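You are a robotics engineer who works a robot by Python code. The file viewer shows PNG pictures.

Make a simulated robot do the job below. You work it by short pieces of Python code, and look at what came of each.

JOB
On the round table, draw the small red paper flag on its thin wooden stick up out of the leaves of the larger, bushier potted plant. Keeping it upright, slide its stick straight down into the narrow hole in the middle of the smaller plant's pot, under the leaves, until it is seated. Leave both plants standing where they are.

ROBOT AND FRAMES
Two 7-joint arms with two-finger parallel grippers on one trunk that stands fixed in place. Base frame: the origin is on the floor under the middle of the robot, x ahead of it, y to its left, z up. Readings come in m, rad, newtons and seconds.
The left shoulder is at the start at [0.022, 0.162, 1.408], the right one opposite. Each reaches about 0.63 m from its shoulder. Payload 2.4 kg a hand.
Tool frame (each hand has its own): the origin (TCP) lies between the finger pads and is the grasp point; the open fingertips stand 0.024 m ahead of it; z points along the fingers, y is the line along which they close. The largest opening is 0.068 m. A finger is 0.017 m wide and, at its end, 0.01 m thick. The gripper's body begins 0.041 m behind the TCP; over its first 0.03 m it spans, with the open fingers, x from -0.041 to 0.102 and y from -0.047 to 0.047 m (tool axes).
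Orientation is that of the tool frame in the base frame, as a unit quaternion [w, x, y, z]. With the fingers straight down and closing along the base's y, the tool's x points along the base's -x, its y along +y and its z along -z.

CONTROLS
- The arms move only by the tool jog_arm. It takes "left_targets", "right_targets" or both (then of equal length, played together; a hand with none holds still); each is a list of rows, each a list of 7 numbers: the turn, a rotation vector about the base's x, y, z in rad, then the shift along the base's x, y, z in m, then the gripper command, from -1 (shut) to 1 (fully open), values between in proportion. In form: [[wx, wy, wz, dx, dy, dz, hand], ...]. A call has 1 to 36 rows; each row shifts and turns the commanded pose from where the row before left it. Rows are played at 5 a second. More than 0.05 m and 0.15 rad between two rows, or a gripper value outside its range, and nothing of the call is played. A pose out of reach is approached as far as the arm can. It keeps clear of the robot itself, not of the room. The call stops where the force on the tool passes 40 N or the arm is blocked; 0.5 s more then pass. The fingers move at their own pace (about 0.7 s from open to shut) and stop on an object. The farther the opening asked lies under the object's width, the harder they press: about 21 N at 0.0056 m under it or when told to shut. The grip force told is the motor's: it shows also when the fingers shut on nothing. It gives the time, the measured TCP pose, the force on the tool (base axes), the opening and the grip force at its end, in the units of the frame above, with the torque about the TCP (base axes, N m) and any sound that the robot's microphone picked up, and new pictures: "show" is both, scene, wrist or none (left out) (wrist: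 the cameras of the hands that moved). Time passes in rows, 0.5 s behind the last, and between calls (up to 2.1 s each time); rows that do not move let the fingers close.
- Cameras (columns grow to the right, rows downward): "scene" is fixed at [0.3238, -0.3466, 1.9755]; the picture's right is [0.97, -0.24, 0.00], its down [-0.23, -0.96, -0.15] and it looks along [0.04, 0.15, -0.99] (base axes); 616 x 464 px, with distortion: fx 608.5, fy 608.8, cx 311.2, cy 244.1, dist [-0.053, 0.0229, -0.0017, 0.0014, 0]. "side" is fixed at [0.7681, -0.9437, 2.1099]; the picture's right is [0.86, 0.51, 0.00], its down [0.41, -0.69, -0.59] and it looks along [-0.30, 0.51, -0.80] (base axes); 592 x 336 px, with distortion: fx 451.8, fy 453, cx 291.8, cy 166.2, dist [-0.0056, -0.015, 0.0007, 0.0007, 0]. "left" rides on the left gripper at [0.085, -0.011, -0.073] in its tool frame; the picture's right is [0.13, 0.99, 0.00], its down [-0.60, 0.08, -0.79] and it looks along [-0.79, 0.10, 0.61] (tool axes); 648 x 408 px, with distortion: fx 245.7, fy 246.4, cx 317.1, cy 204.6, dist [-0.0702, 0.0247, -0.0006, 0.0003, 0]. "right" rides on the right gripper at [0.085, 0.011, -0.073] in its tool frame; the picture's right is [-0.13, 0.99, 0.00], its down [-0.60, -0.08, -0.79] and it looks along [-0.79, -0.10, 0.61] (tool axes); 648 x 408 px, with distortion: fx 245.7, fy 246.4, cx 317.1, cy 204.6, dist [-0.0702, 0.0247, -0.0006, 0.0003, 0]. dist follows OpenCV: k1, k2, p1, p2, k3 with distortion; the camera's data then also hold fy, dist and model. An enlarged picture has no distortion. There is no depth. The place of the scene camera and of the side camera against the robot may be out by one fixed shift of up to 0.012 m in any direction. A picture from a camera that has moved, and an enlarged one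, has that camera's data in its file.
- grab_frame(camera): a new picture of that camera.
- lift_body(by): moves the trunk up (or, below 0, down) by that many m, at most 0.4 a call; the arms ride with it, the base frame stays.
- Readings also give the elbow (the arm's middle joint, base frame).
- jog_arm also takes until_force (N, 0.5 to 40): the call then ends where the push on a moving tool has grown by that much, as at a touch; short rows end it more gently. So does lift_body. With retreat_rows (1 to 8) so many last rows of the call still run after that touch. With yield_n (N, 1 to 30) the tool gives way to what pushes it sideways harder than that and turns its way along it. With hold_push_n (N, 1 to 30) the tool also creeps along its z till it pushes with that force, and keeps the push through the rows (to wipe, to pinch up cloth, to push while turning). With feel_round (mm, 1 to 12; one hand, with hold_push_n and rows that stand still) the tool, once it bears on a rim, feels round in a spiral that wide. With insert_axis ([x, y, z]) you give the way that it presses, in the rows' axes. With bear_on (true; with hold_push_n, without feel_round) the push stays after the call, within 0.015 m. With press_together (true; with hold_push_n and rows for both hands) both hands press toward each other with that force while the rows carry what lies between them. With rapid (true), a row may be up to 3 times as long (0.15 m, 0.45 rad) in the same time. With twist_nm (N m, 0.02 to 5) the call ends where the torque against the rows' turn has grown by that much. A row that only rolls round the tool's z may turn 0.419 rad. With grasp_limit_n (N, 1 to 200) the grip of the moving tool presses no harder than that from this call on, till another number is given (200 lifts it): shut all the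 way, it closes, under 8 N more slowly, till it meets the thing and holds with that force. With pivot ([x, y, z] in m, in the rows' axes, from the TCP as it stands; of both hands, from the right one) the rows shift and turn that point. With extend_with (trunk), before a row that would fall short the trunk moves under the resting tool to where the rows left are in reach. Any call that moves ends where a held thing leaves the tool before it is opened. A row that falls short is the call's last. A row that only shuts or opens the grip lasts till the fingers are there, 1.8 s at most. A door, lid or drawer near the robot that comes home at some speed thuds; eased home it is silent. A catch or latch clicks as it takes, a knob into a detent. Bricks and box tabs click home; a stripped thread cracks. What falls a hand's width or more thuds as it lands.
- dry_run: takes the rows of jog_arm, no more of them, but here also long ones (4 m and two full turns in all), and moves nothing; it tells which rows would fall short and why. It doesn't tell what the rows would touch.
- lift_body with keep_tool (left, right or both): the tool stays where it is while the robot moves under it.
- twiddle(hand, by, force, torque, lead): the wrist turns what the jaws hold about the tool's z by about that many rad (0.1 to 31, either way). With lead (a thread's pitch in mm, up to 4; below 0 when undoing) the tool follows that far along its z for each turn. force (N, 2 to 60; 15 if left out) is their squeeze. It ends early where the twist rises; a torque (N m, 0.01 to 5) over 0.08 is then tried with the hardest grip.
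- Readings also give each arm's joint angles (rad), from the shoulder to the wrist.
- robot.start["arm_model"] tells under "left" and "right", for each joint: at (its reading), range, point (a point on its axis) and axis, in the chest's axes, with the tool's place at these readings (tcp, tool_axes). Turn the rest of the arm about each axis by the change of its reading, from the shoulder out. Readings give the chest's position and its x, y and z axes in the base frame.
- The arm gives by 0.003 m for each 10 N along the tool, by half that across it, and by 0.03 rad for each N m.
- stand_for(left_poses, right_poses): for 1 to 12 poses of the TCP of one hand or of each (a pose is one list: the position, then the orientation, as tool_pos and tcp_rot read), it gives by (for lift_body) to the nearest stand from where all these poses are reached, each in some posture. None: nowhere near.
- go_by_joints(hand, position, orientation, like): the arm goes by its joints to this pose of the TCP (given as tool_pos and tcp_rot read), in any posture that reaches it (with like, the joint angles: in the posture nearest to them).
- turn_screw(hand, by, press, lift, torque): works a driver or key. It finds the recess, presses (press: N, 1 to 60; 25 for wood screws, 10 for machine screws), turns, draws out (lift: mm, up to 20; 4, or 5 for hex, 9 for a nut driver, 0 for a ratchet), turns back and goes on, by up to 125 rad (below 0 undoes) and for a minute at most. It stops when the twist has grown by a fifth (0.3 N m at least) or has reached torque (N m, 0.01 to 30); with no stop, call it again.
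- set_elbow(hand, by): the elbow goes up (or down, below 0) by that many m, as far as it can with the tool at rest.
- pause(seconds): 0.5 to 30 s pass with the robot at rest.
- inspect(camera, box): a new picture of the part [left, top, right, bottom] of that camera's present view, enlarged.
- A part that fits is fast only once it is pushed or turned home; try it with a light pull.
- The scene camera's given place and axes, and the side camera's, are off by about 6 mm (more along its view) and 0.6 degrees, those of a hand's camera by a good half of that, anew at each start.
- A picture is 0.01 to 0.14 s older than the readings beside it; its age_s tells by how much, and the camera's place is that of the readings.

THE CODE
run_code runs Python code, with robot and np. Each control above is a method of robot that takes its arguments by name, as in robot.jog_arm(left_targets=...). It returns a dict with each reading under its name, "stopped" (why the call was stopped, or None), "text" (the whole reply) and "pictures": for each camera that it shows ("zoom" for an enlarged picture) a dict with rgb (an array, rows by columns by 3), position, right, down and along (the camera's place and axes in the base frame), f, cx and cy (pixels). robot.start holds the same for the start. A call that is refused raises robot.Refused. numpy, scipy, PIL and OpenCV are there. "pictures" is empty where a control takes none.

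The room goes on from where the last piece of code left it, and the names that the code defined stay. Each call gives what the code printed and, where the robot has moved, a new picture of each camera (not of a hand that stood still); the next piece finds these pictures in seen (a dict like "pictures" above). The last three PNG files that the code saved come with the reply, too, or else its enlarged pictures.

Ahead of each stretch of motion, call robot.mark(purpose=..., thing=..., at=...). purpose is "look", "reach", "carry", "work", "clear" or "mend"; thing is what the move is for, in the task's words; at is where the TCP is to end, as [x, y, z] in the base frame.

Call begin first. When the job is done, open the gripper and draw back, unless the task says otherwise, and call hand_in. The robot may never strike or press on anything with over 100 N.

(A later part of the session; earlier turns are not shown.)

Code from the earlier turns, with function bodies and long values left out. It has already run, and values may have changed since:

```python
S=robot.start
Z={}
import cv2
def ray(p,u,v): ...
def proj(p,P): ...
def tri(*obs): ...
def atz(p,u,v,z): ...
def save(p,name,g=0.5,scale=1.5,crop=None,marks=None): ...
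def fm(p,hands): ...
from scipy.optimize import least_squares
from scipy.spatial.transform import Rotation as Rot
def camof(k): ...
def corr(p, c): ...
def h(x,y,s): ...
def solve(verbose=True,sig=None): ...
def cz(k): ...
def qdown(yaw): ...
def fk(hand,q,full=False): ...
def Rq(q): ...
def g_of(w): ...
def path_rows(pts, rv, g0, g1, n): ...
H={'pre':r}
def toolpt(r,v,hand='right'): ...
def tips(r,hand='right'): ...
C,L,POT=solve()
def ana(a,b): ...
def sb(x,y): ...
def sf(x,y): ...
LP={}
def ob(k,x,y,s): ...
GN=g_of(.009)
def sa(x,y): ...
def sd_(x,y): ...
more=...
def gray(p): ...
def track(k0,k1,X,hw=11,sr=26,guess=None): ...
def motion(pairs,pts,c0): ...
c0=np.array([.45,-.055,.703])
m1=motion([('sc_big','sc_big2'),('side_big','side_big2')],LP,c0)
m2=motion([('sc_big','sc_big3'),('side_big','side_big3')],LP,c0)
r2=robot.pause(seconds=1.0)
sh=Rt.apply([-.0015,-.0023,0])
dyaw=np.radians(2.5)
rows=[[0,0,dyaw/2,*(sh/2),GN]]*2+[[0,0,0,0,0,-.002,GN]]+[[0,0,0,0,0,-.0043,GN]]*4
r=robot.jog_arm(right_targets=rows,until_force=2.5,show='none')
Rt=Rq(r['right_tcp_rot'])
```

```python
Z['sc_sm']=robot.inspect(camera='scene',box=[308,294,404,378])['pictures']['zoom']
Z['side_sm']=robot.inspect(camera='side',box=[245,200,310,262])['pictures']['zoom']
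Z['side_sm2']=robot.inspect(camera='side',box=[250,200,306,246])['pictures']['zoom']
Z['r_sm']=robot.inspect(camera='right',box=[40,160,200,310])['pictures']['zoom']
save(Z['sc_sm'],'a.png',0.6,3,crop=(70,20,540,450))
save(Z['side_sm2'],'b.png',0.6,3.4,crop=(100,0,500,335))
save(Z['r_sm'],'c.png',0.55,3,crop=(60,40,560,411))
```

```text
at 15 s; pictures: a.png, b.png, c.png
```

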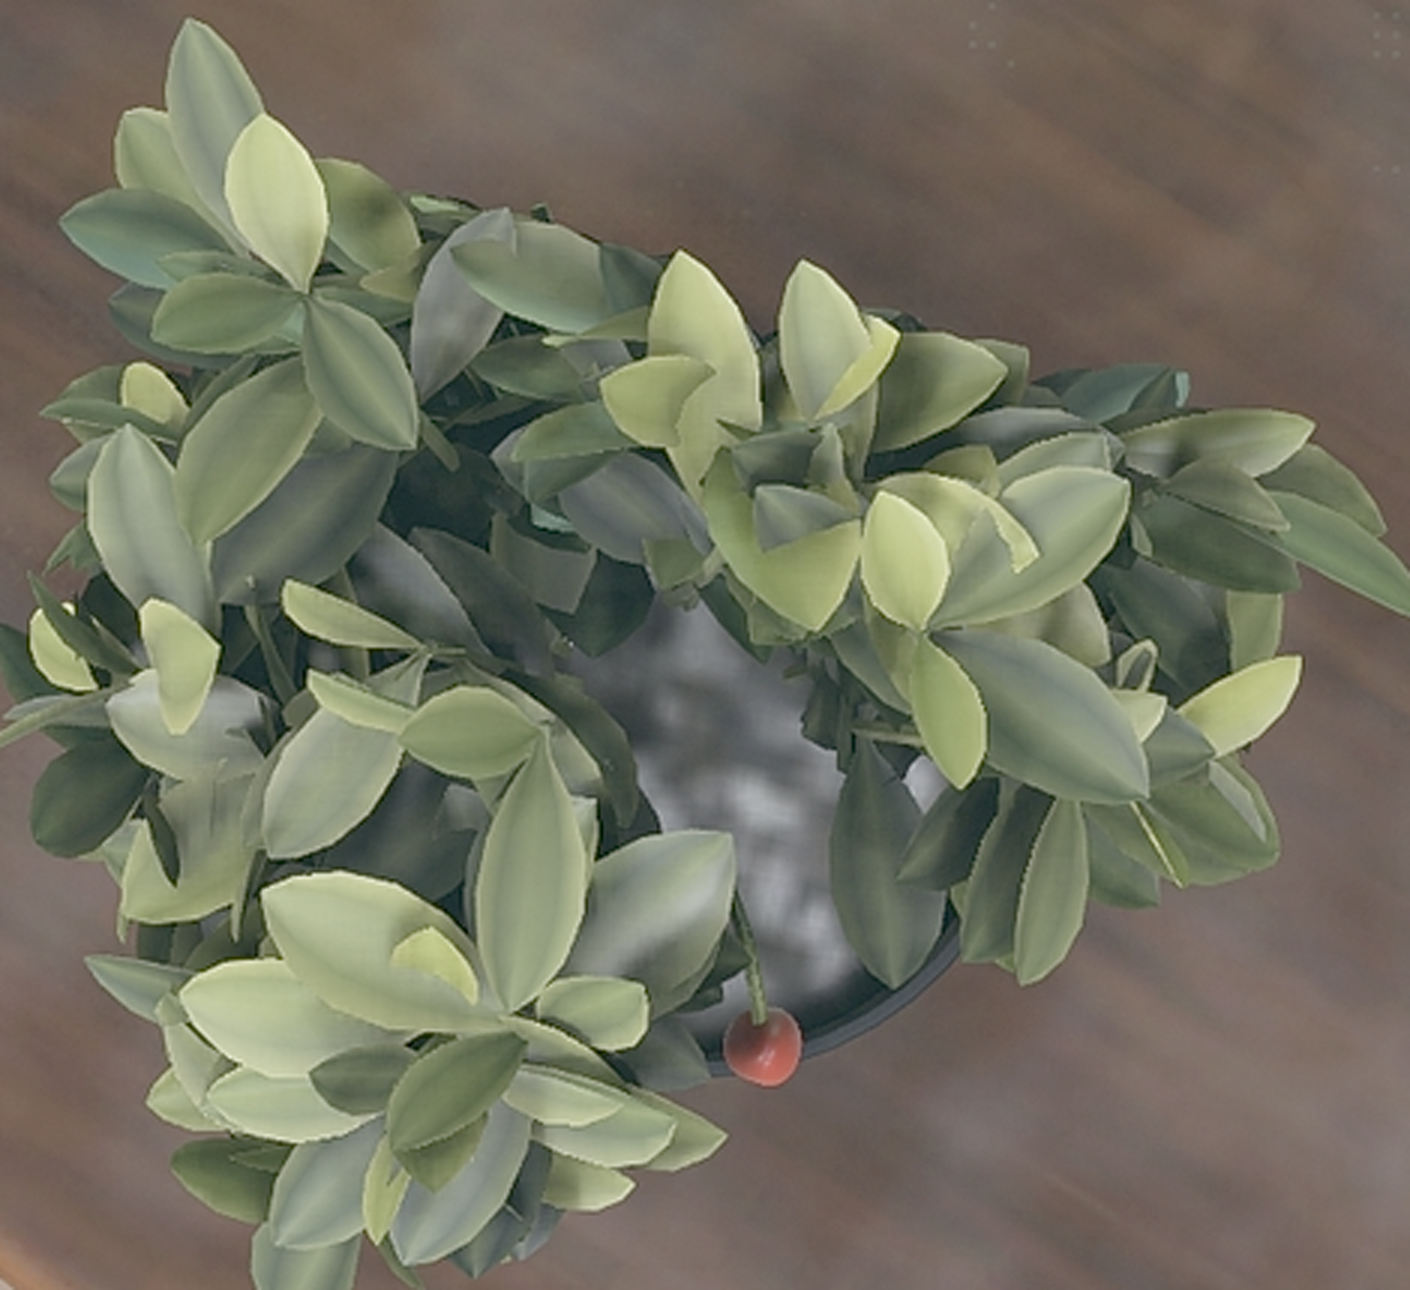

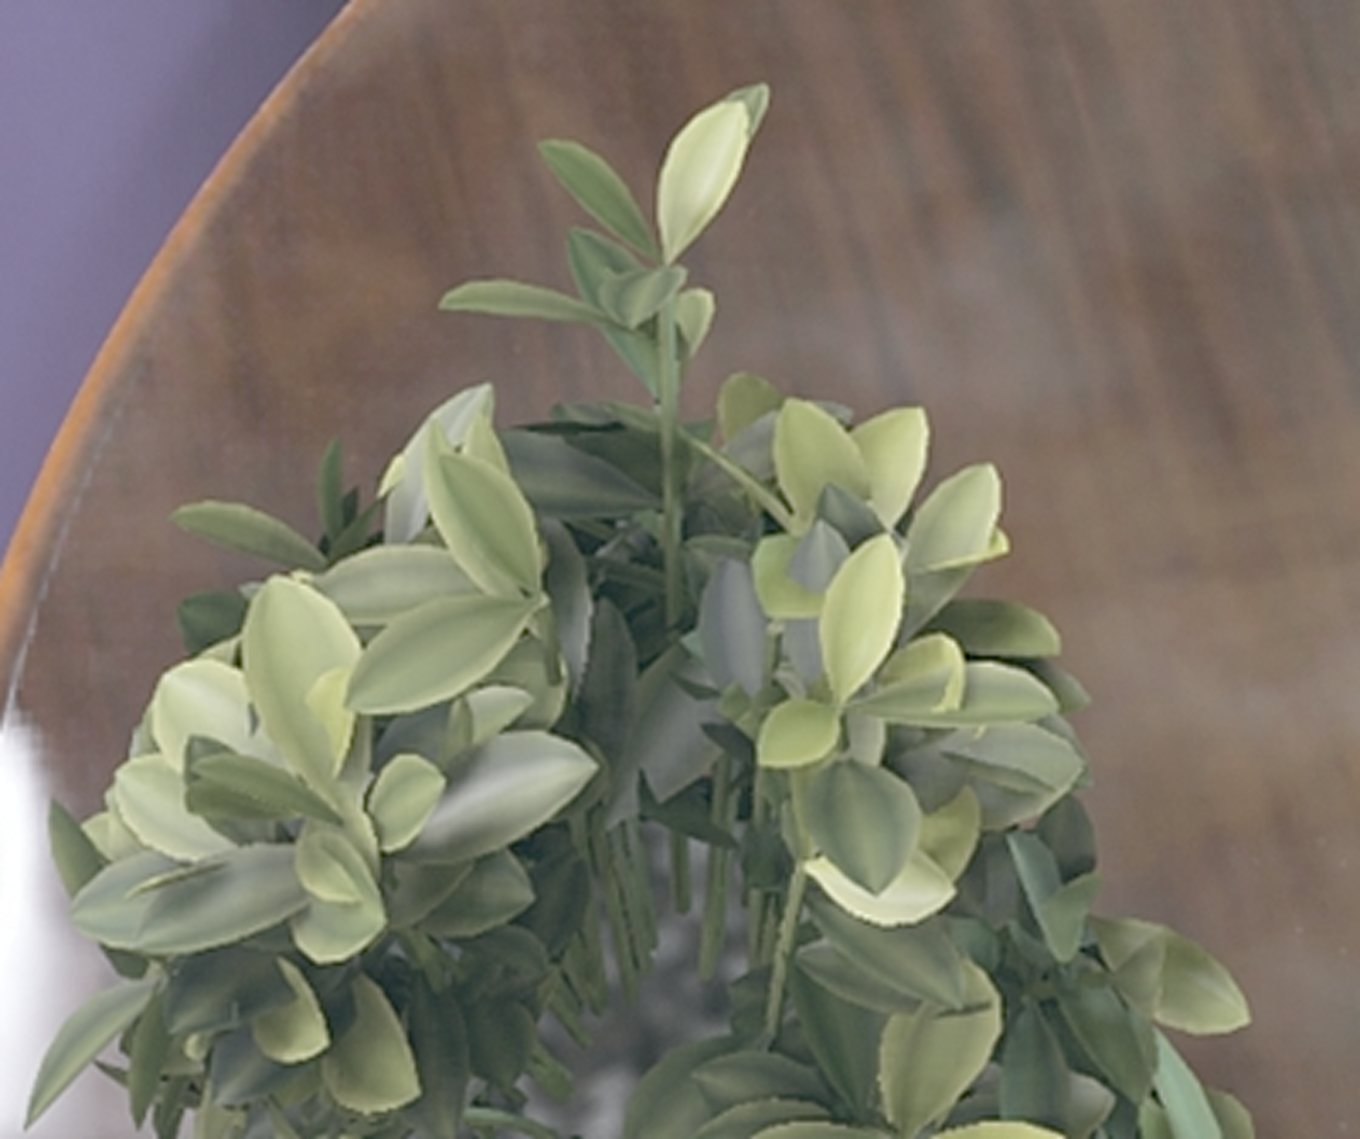

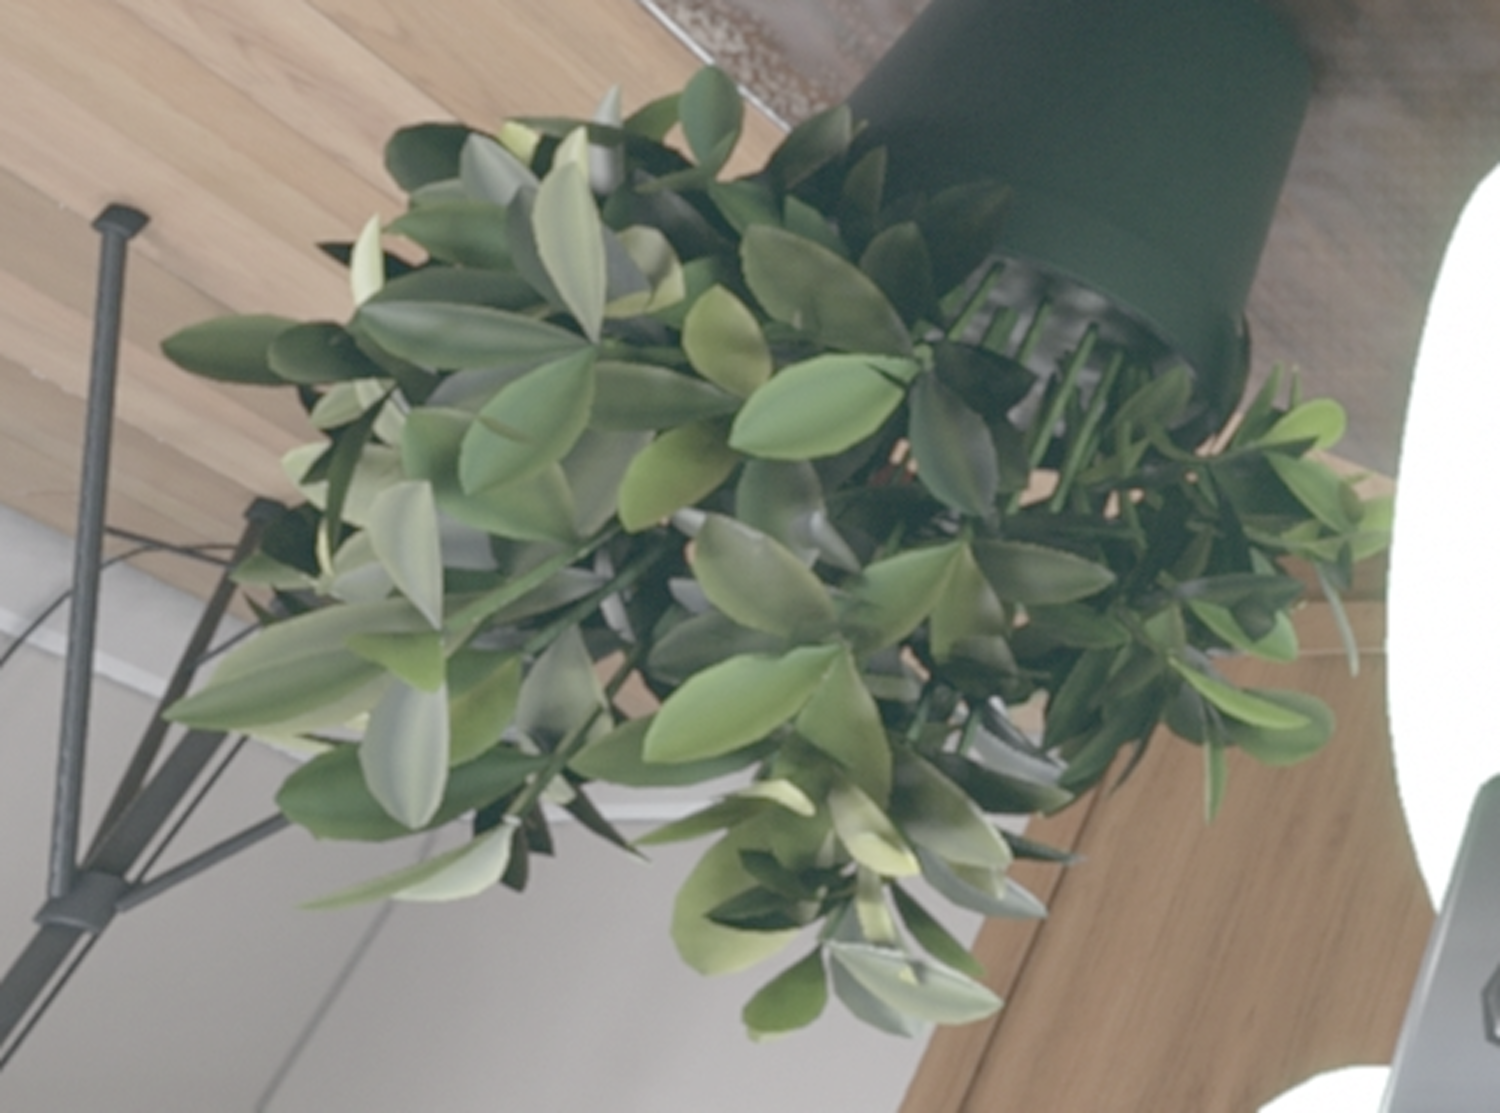

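```python
def s1(x,y): u,v=h(x,y,3);return (cz('sc_sm'),u+70,v+20)
def s2(x,y): u,v=h(x,y,3.4);return (cz('side_sm2'),u+100,v)
def s3(x,y): u,v=h(x,y,3);return (cz('r_sm'),u+60,v+40)
SV={'T node':((306,293),(666,262)),'T bright':((264,114),(744,102)),'T in':((415,447),(685,270)),'T 3':((153,335),(541,147)),'T 4':((200,543),(440,305)),'T 5':((190,18),(765,85)),
'L node':((425,653),(540,598)),'L a':((287,582),(432,415)),'L a2':((310,672),(432,415)),'L b':((270,858),(348,708)),'L b2':((402,738),(348,708)),'L c':((270,858),(312,582)),
'F big':((265,885),(280,578)),'F gray':((731,835),(597,768)),'F small':((648,1000),(443,780)),'F long':((543,735),(495,688)),'F long2':((543,735),(432,415)),
'R node':((921,635),(840,708)),'R bright':((884,492),(890,535)),'R small':((963,789),(762,765)),'R pale':((1128,478),(1057,710)),'R big':((1145,800),(878,893)),
'Q olive':((817,630),(770,615)),'Q bright':((681,251),(921,408)),'Q small':((601,385),(787,400)),'Q gray':((757,487),(822,522)),'Q pale':((804,261),(992,465)),'Q blue':((560,493),(733,558))}
PC=np.array([POT[0],POT[1],0]);SP={}
for n,(a,b) in SV.items():
    X,e=tri(s1(*a),s2(*b));d=X-PC
    if e[0]<.001: SP[n]=X
    print(f'{n:9s}',np.round(d*1000),e[0],'r',round(np.hypot(d[0],d[1])*1000),'hd',round(np.degrees(np.arctan2(d[1],d[0]))),' in r_sm',np.round((proj(cz('r_sm'),X)-[60,40])*3))
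m=[(*proj(cz('sc_sm'),PC+[0,0,z]),(0,255,255)) for z in(.77,.8,.83,.86,.89)]
for rr in(.01,.02,.03): m+=[proj(cz('sc_sm'),PC+[rr*np.cos(a),rr*np.sin(a),.86]) for a in np.radians(np.arange(0,360,15))]
m+=[(*proj(cz('sc_sm'),PC+[rr,0,.86]),(255,0,0)) for rr in(.035,.04,.045)]
save(Z['sc_sm'],'a.png',0.6,3,crop=(70,20,540,450),marks=m)
```

```text
T node    [-36.  58. 872.] 0.0001 r 68 hd 122  in r_sm [417. 642.]
T bright  [-37.  78. 883.] 0.0001 r 86 hd 115  in r_sm [365. 670.]
T in      [-27.  41. 902.] 0.0038 r 49 hd 123  in r_sm [359. 925.]
T 3       [-54.  57. 887.] 0.0001 r 79 hd 133  in r_sm [146. 712.]
T 4       [-54.  34. 881.] 0.0002 r 64 hd 148  in r_sm [180. 726.]
T 5       [-42.  91. 865.] 0.0001 r 100 hd 115  in r_sm [413. 484.]
L node    [-31.  17. 853.] 0.001 r 35 hd 151  in r_sm [528. 623.]
L a       [-48.  26. 872.] 0.0028 r 54 hd 151  in r_sm [295. 690.]
L a2      [-45.  18. 885.] 0.0001 r 49 hd 158  in r_sm [250. 806.]
L b       [-51.  -1. 833.] 0.0025 r 51 hd -179  in r_sm [427. 503.]
L b2      [-42.   3. 838.] 0.0074 r 42 hd 176  in r_sm [488. 545.]
L c       [-53.  -1. 864.] 0.0009 r 53 hd -179  in r_sm [275. 687.]
F big     [-55.  -4. 868.] 0.0002 r 55 hd -176  in r_sm [239. 716.]
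F gray    [ -4. -10. 876.] 0.0003 r 10 hd -114  in r_sm [640. 865.]
F small   [-17. -24. 883.] 0.0005 r 30 hd -126  in r_sm [495. 918.]
F long    [-24.   3. 859.] 0.0031 r 24 hd 173  in r_sm [554. 706.]
F long2   [-28.   4. 922.] 0.0052 r 28 hd 172  in r_sm [ 228. 1149.]
R node    [ 20.   7. 887.] 0.0006 r 22 hd 20  in r_sm [807. 949.]
R bright  [ 18.  23. 904.] 0.0003 r 30 hd 52  in r_sm [ 752. 1040.]
R small   [ 20.  -9. 899.] 0.0004 r 22 hd -25  in r_sm [ 747. 1048.]
R pale    [ 45.  19. 893.] 0.0001 r 49 hd 22  in r_sm [ 992. 1003.]
R big     [ 39. -15. 894.] 0.0007 r 42 hd -20  in r_sm [ 899. 1045.]
Q olive   [  9.  11. 895.] 0.0004 r 14 hd 51  in r_sm [692. 981.]
Q bright  [  5.  53. 879.] 0.0001 r 53 hd 85  in r_sm [766. 785.]
Q small   [ -8.  41. 888.] 0.0003 r 42 hd 100  in r_sm [609. 851.]
Q gray    [  6.  27. 891.] 0.0004 r 27 hd 77  in r_sm [702. 925.]
Q pale    [ 18.  49. 882.] 0.0002 r 52 hd 70  in r_sm [858. 838.]
Q blue    [-12.  31. 859.] 0.0017 r 34 hd 111  in r_sm [678. 665.]
at 15 s; pictures: a.png
```

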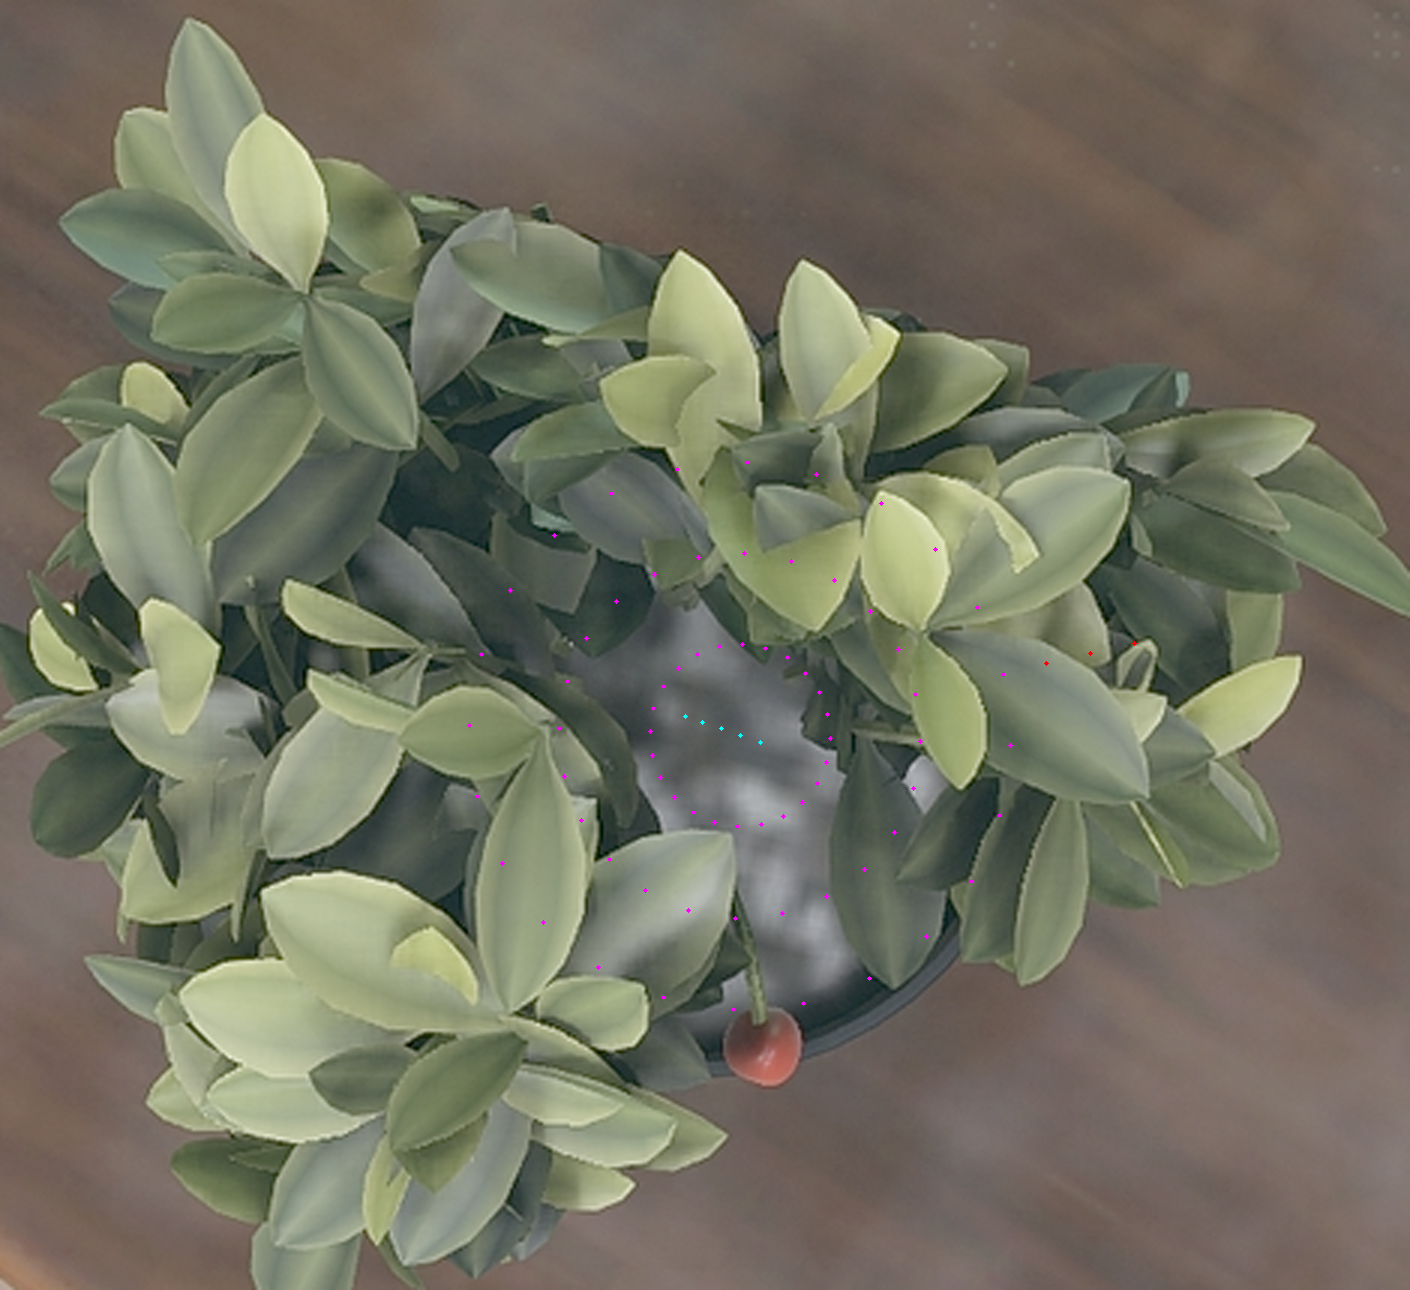

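```python
def camR(p):
    A=np.array([p['right'],p['down'],p['along']],float).T;U,_,Vt=np.linalg.svd(A);return Rot.from_matrix(U@Vt)
pairs=[(S,Z['r_flag']),(H['pre'],Z['r_pre']),(H['down'],Z['r_down']),(H['al'],Z['r_al']),(H['gr'],Z['r_gr'])]
rel=[]
for rd,p in pairs:
    R_=Rq(rd['right_tcp_rot']);rel.append((R_.inv()*camR(p),R_.inv().apply(np.array(p['position'])-rd['right_tool_pos'])));print(np.round(rel[-1][0].as_rotvec(),4),np.round(rel[-1][1],4))
RC=Rot.concatenate([a for a,b in rel]).mean();PCAM=np.array([.085,.011,-.073]);print(np.round(RC.as_matrix().T,4))
def toolof(k):
    p=Z[k];R_=camR(p)*RC.inv();return R_,np.array(p['position'])-R_.apply(PCAM)
def incam(k):
    # the picture's camera, corrected, in tool coordinates
    R_,T_=toolof(k);q=dict(cz(k));q['position']=R_.inv().apply(q['position']-T_)
    for a in('right','down','along'): q[a]=R_.inv().apply(q[a])
    return q
def onplane(p,u,v,ax,val):
    o,d=ray(p,u,v);return o+d*(val-o[ax])/d[ax]
for k,s,pl,pr in[('r_al2',2,(522,437),(746,412)),('r_fing',1.8,(443,116),(712,85)),('r_pre',2,(497,596),(792,562)),('r_gr',1.8,(502,334),(600,322))]:
    a=onplane(incam(k),*h(*pl,s),0,.0085);b=onplane(incam(k),*h(*pr,s),0,.0085);print(k,np.round(a*1000,1),np.round(b*1000,1),'mid',round((a[1]+b[1])*500,2))
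Z['r_gr2']=robot.inspect(camera='right',box=[255,50,385,200])['pictures']['zoom']
save(Z['r_gr2'],'a.png',0.5,3,crop=(130,0,520,411))
R_,T_=toolof('r_gr');print(T_,np.degrees(R_.as_euler('zyx')))
for n,uv,z in[('stick',(515,338),.886),('oT',(571,477),.8855)]:
    X=atz(*ob('r_gr',*uv,1.8),z);print(n,X,np.round(R_.inv().apply(X-T_)*1000,1))
print('oB',tri(ob('side_gr',549,541,2),(cz('sc_big4'),318,232)))
```

```text
[-0.6833 -0.7725  1.5673] [ 0.0843  0.0112 -0.0721]
[-0.6775 -0.7715  1.5671] [ 0.0843  0.0097 -0.0717]
[-0.677  -0.7737  1.5664] [ 0.0842  0.0098 -0.0728]
[-0.6789 -0.7726  1.5671] [ 0.0852  0.0111 -0.072 ]
[-0.6792 -0.7721  1.5686] [ 0.0836  0.0116 -0.0733]
[[-1.287e-01  9.917e-01 -4.000e-04]
 [-6.038e-01 -7.870e-02 -7.933e-01]
 [-7.867e-01 -1.019e-01  6.089e-01]]
r_al2 [ 8.5 -4.1 21.4] [ 8.5  5.5 21.4] mid 0.73
r_fing [  8.5 -14.2  21.2] [ 8.5 15.2 21.6] mid 0.46
r_pre [  8.5 -14.   21. ] [ 8.5 15.5 21.4] mid 0.75
r_gr [ 8.5 -3.9 21.1] [ 8.5  5.4 21.3] mid 0.77
[ 0.44770444 -0.05960575  0.90790229] [-1.39814057e+02 -1.04869697e-01  1.79721750e+02]
stick [ 0.4403 -0.0573  0.886 ] [ 7.2 -2.9 21.9]
oT [ 0.4576 -0.0684  0.8855] [-13.2  -0.2  22.4]
oB (array([ 0.4622, -0.072 ,  0.8727]), [0.0035, 0.0035])
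at 15 s; pictures: a.png
```

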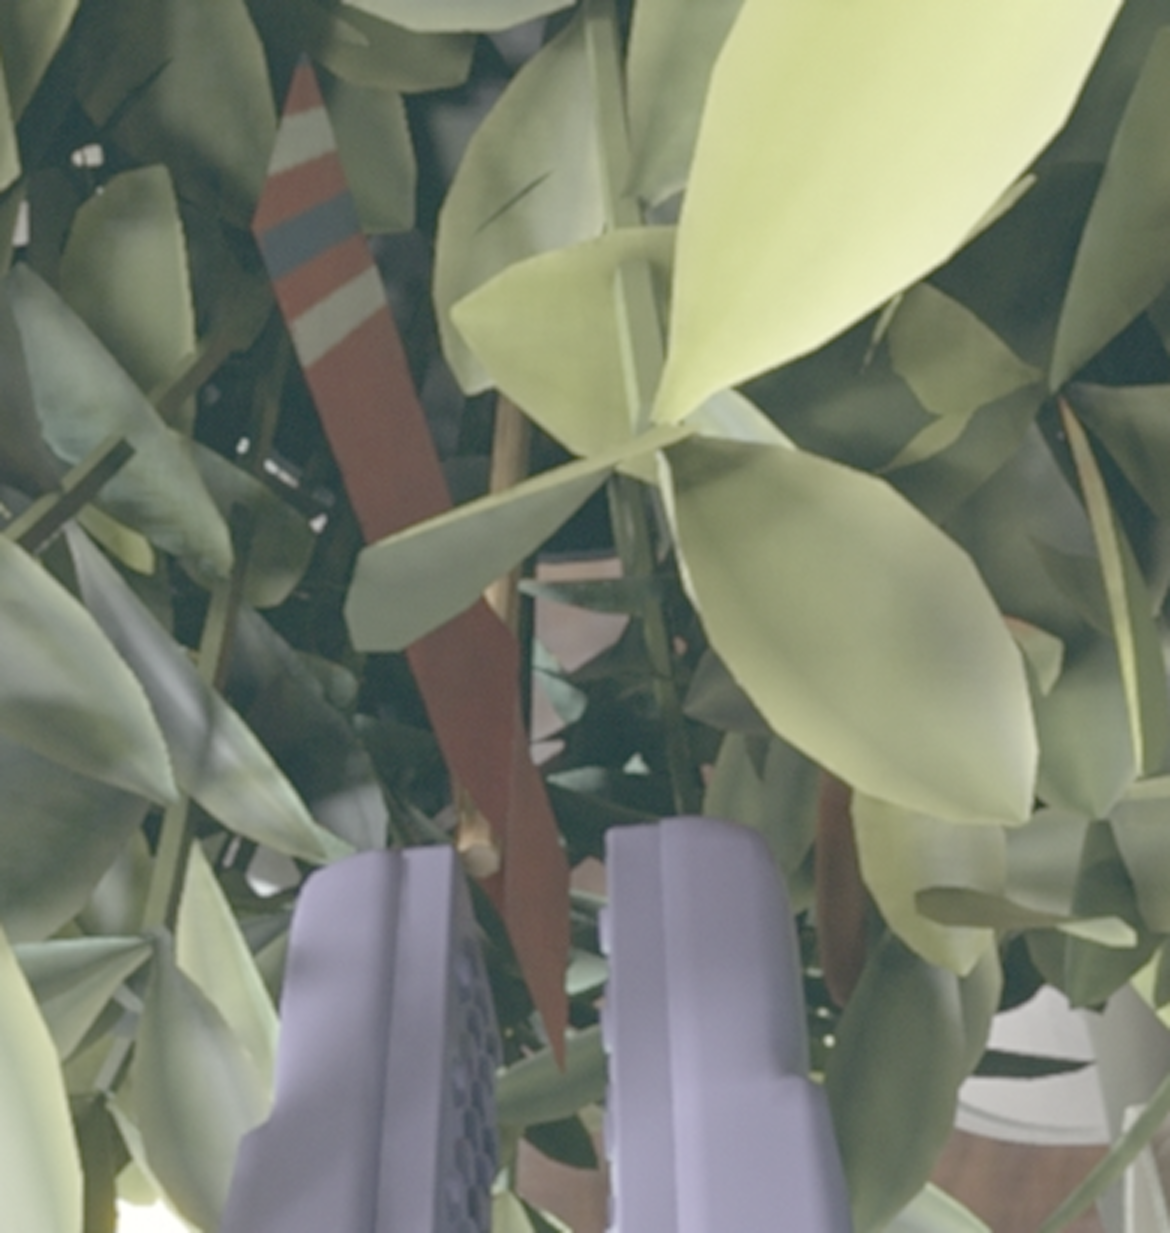

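```python
def axes(yw): return np.array([-np.cos(yw),-np.sin(yw),0]),np.array([-np.sin(yw),np.cos(yw),0])
def yawof(R_): y=R_.apply([0,1,0]);return np.arctan2(-y[0],y[1])
ST=atz(*ob('r_gr',515,338,1.8),.886)
u,v=h(253,222,3);A_=atz(cz('r_gr2'),u+130,v,.8824);u,v=h(564,1072,3);B_=atz(cz('r_gr2'),u+130,v,.8855)
d=B_-A_;fy_=np.arctan2(d[1],d[0]);print('flag heading',np.degrees(fy_),'hand',np.degrees(yawof(R_)),np.linalg.norm(d))
yw=np.radians(np.clip(np.degrees(fy_),-36,-32));xt,yt=axes(yw)
goal=ST+.006*xt+.0011*yt
sh=goal-T_;sh[2]=0;dy=yw-yawof(R_);print(sh,dy)
rows=[[0,0,0,0,0,.0025,GN],[0,0,dy*.3,*(sh*.3+[0,0,.001]),GN],[0,0,dy*.4,*(sh*.4),GN],[0,0,dy*.3,*(sh*.3),GN]]
robot.mark(purpose='mend',thing='red paper flag',at=[float(goal[0]),float(goal[1]),.896])
r=robot.jog_arm(right_targets=rows,show='none')
def brief(r):
    for k in('time_s','right_tool_pos','right_tcp_rot','right_force','right_moment','right_grip_width','right_grip_force','stopped'): print(k,r[k],end='; ')
    print();print([l for l in r['text'].split('\n') if ':' not in l or 'sound' in l or 'stopped' in l])
brief(r)
def bigmotion(tag):
    Z['side_b'+tag]=robot.inspect(camera='side',box=[305,130,395,215])['pictures']['zoom']
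    Z['sc_b'+tag]=robot.inspect(camera='scene',box=[295,105,415,225])['pictures']['zoom']
    return motion([('sc_big','sc_b'+tag),('side_big','side_b'+tag)],LP,c0)
bigmotion('5')
Z['r_5']=robot.inspect(camera='right',box=[265,115,365,205])['pictures']['zoom']
R_,T_=toolof('r_5');print(T_,np.degrees(yawof(R_)),np.round(R_.inv().apply(ST-T_)*1000,1))
save(Z['r_5'],'a.png',0.5,2,marks=[proj(cz('r_5'),ST)]+[(*proj(incam('r_5'),[x,.0007,T_[2]-.886]),(0,255,255)) for x in(-.0085,0,.0085)])
```

```text
flag heading -32.87626175221064 hand -40.186441212545816 0.05866421396388088
[-0.0118464   0.00648654  0.        ] 0.12758670049451115
time_s 16.2; right_tool_pos [0.4353, -0.054, 0.9106]; right_tcp_rot [-0.001, 0.286, 0.958, -0.001]; right_force [0.8, 0.6, 0.4]; right_moment [-0.01, 0.02, 0.01]; right_grip_width 0.0077; right_grip_force 0.2; stopped None; 
[]
35 shift mm [-8.6 -3.6  0.1] turn deg [ 0.13 -0.18  2.96] med 0.3
[ 0.43602444 -0.05380327  0.91135039] -33.1867156220708 [-5.5 -0.5 25.4]
at 16 s; pictures: scene, right, side, a.png
```

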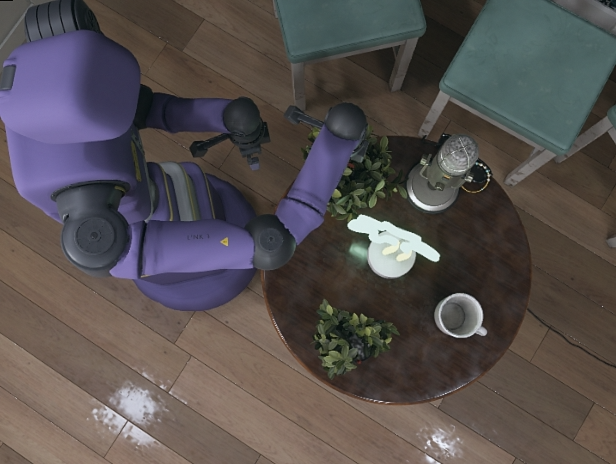

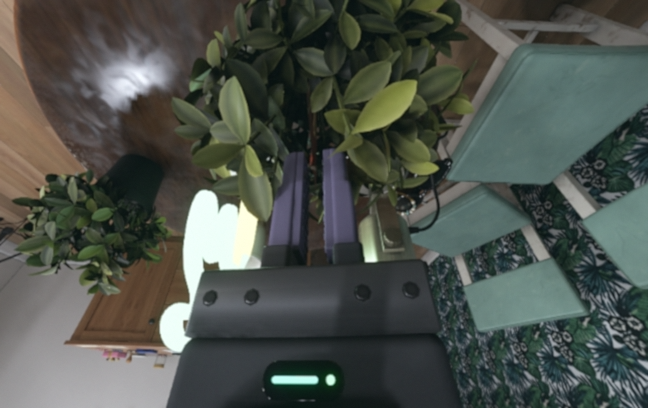

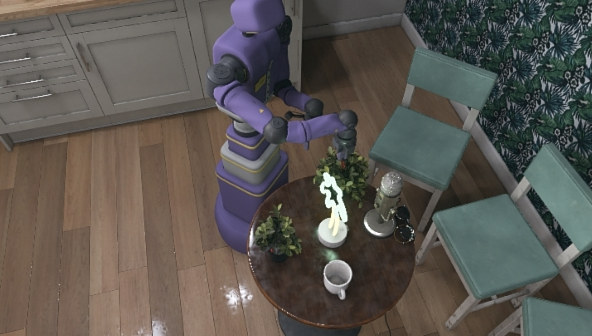

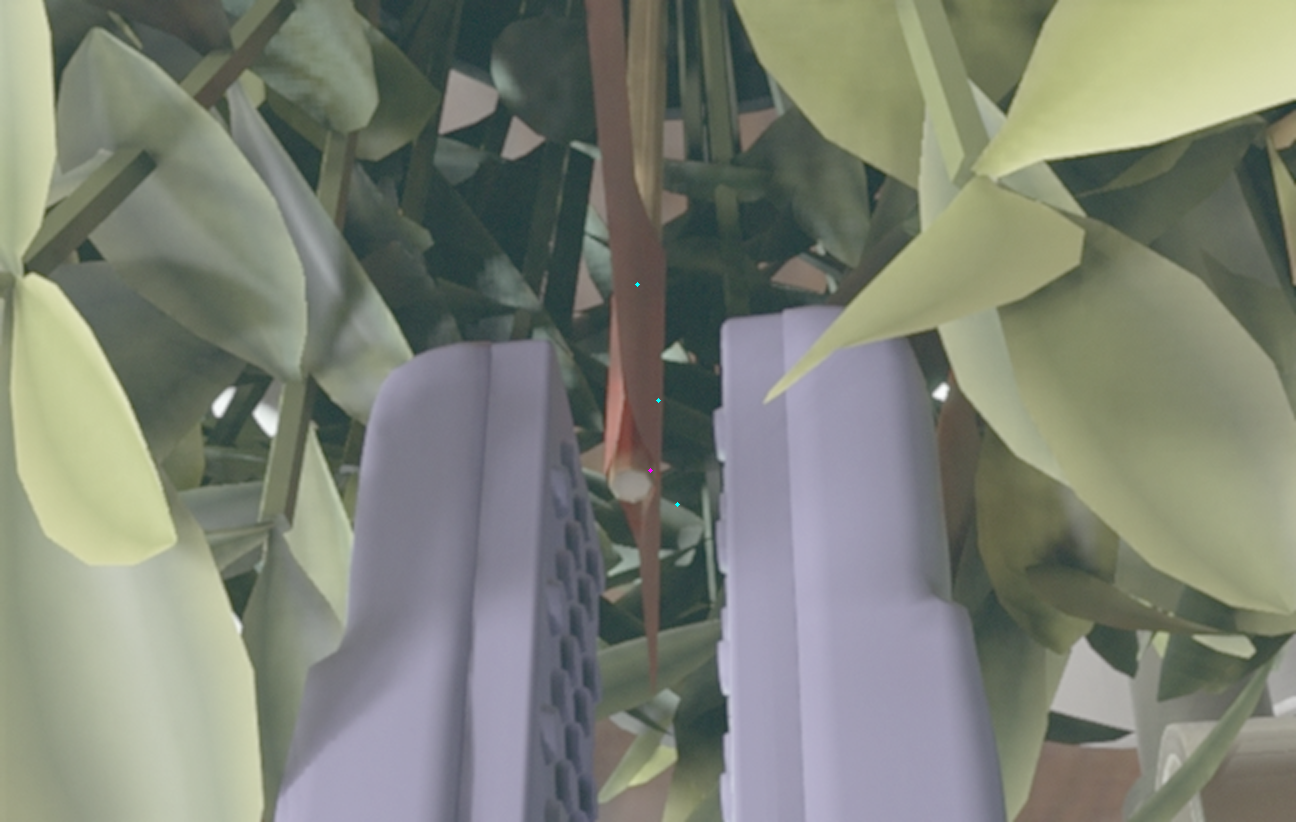

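```python
sh=R_.apply([-.0005,-.0007,0]);sh[2]=-.002
rows=[[0,0,0,*sh,GN]]+[[0,0,0,0,0,-.0045,GN]]*3
robot.mark(purpose='reach',thing='red paper flag',at=[.436,-.054,.896])
r=robot.jog_arm(right_targets=rows,until_force=2.5,show='none');brief(r)
bigmotion('6')
Z['r_6']=robot.inspect(camera='right',box=[255,115,375,235])['pictures']['zoom']
R_,T_=toolof('r_6');print(T_,np.degrees(yawof(R_)))
save(Z['r_6'],'a.png',0.5,2,marks=[(*proj(incam('r_6'),[x,.0007,T_[2]-.886]),(0,255,255)) for x in(-.0085,0,.0085)])
```

```text
time_s 17.4; right_tool_pos [0.4364, -0.0536, 0.9076]; right_tcp_rot [-0.001, 0.286, 0.958, -0.001]; right_force [0.5, -0.7, 0.0]; right_moment [0.02, 0.02, 0.04]; right_grip_width 0.0077; right_grip_force 0.1; stopped stopped in row 3 (right hand): the force on the tool changed by as much as was asked; the commanded pose now lies on the row's line, as far along as the tool got; 
["stopped in row 3 (right hand): the force on the tool changed by as much as was asked; the commanded pose now lies on the row's line, as far along as the tool got"]
26 shift mm [-9.5 -4.6  0. ] turn deg [-0.17 -0.14  5.1 ] med 0.4
[ 0.43615998 -0.05403562  0.90817148] -33.274135453575454
at 17 s; pictures: scene, right, side, a.png
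```

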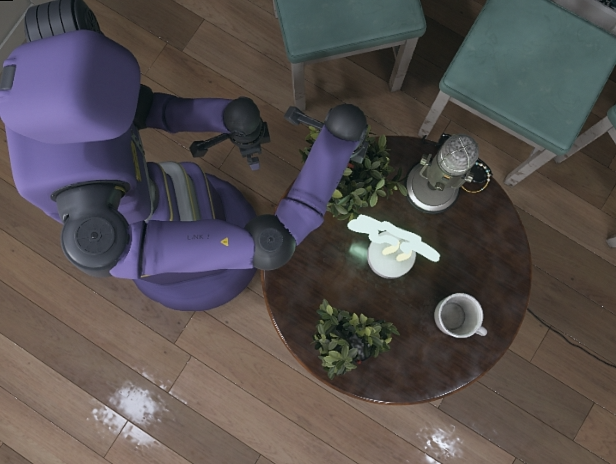

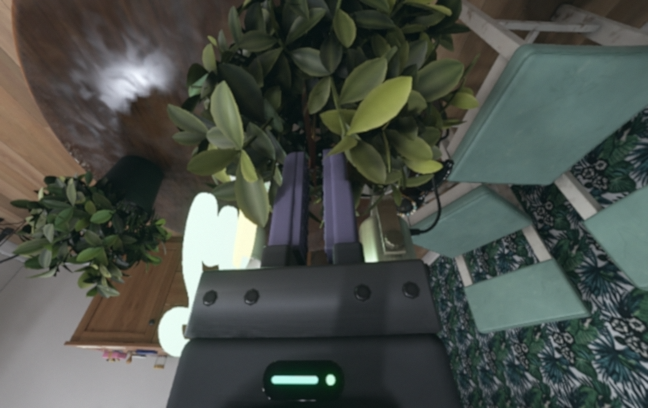

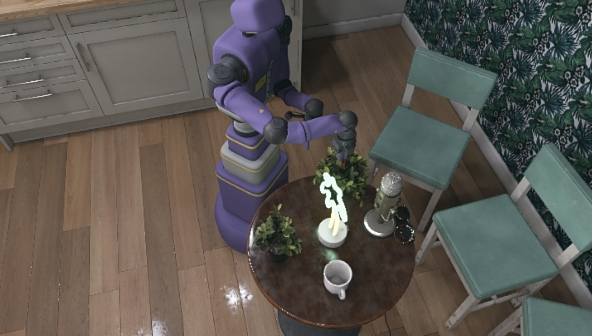

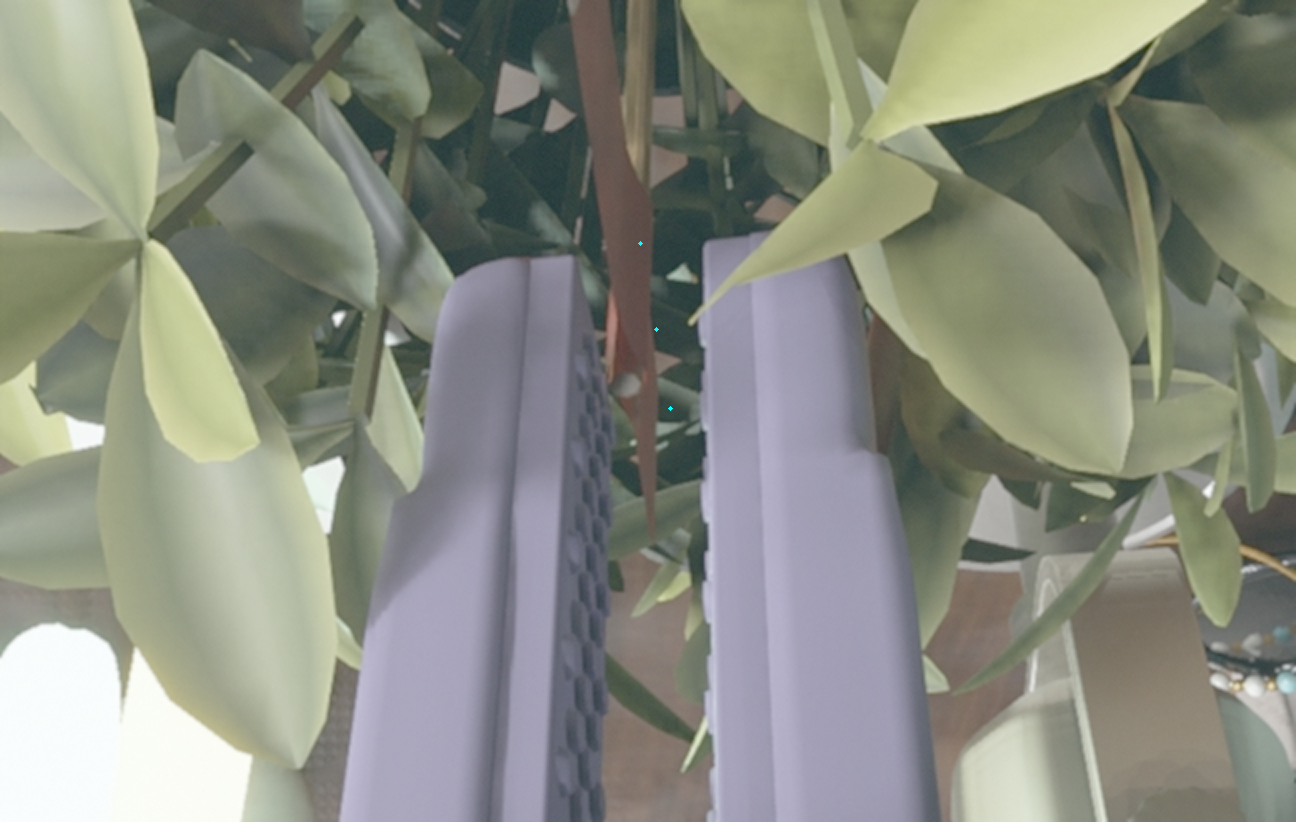

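```python
x0t,y0t=axes(np.radians(-38.3))
def relst(X): d=X-L['stick'];return np.round([d@x0t*1000,d@y0t*1000,d[2]*1000],1)
def epi(pA,uv,zs): return [atz(pA,*uv,z) for z in zs]
pts={'gray tip':(298,278),'gray edge':(265,257),'gray base':(215,262),'bright e1':(350,290),'bright e2':(385,303),'dark tip':(352,305),'dark e':(310,275),'green e':(225,268),'olive':(283,245)}
cols=[(255,0,0),(0,255,0),(0,0,255),(255,255,0),(255,0,255),(0,255,255),(255,128,0),(255,255,255),(128,0,255)]
zs=np.arange(.85,.911,.01)
m1_=[];m2_=[];m0=[]
for (n,uv),c in zip(pts.items(),cols):
    E=epi(cz('sc_flag'),uv,zs);m0.append((*uv,c))
    m1_+=[(*proj(cz('r_pre2'),X),c) for X in E];m2_+=[(*proj(cz('side_flag'),X),c) for X in E]
    print(n,c,[relst(X)[:2].tolist() for X in E])
save(Z['sc_flag'],'a.png',0.55,3,crop=(100,120,480,420),marks=m0)
save(Z['r_pre2'],'b.png',0.5,5,crop=(130,190,350,411),marks=m1_)
save(Z['side_flag'],'c.png',0.55,6,crop=(130,120,320,270),marks=m2_)
```

```text
gray tip (255, 0, 0) [[3.4, -3.2], [2.8, -6.0], [2.1, -8.6], [1.4, -11.4], [0.7, -14.1], [0.1, -16.9], [-0.6, -19.5]]
gray edge (0, 255, 0) [[9.7, -2.3], [9.0, -5.0], [8.2, -7.8], [7.5, -10.5], [6.7, -13.2], [6.1, -16.0], [5.3, -18.7]]
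gray base (0, 0, 255) [[16.7, -6.6], [15.9, -9.2], [15.1, -11.9], [14.3, -14.6], [13.5, -17.3], [12.7, -20.0], [11.9, -22.6]]
bright e1 (255, 255, 0) [[-5.0, -1.4], [-5.6, -4.1], [-6.2, -6.9], [-6.9, -9.6], [-7.5, -12.3], [-8.0, -15.1], [-8.6, -17.8]]
bright e2 (255, 0, 255) [[-11.0, -1.0], [-11.6, -3.7], [-12.1, -6.5], [-12.7, -9.2], [-13.2, -11.9], [-13.7, -14.6], [-14.3, -17.3]]
dark tip (0, 255, 255) [[-6.3, -3.6], [-6.9, -6.3], [-7.5, -9.0], [-8.1, -11.7], [-8.7, -14.4], [-9.3, -17.1], [-9.9, -19.8]]
dark e (255, 128, 0) [[1.9, -1.9], [1.3, -4.7], [0.5, -7.4], [-0.1, -10.1], [-0.8, -12.9], [-1.5, -15.5], [-2.1, -18.3]]
green e (255, 255, 255) [[14.9, -6.8], [14.1, -9.4], [13.2, -12.1], [12.5, -14.8], [11.7, -17.5], [10.9, -20.2], [10.1, -22.9]]
olive (128, 0, 255) [[8.0, 0.7], [7.3, -2.0], [6.5, -4.8], [5.8, -7.5], [5.1, -10.3], [4.4, -13.0], [3.6, -15.7]]
at 17 s; pictures: a.png, b.png, c.png
```

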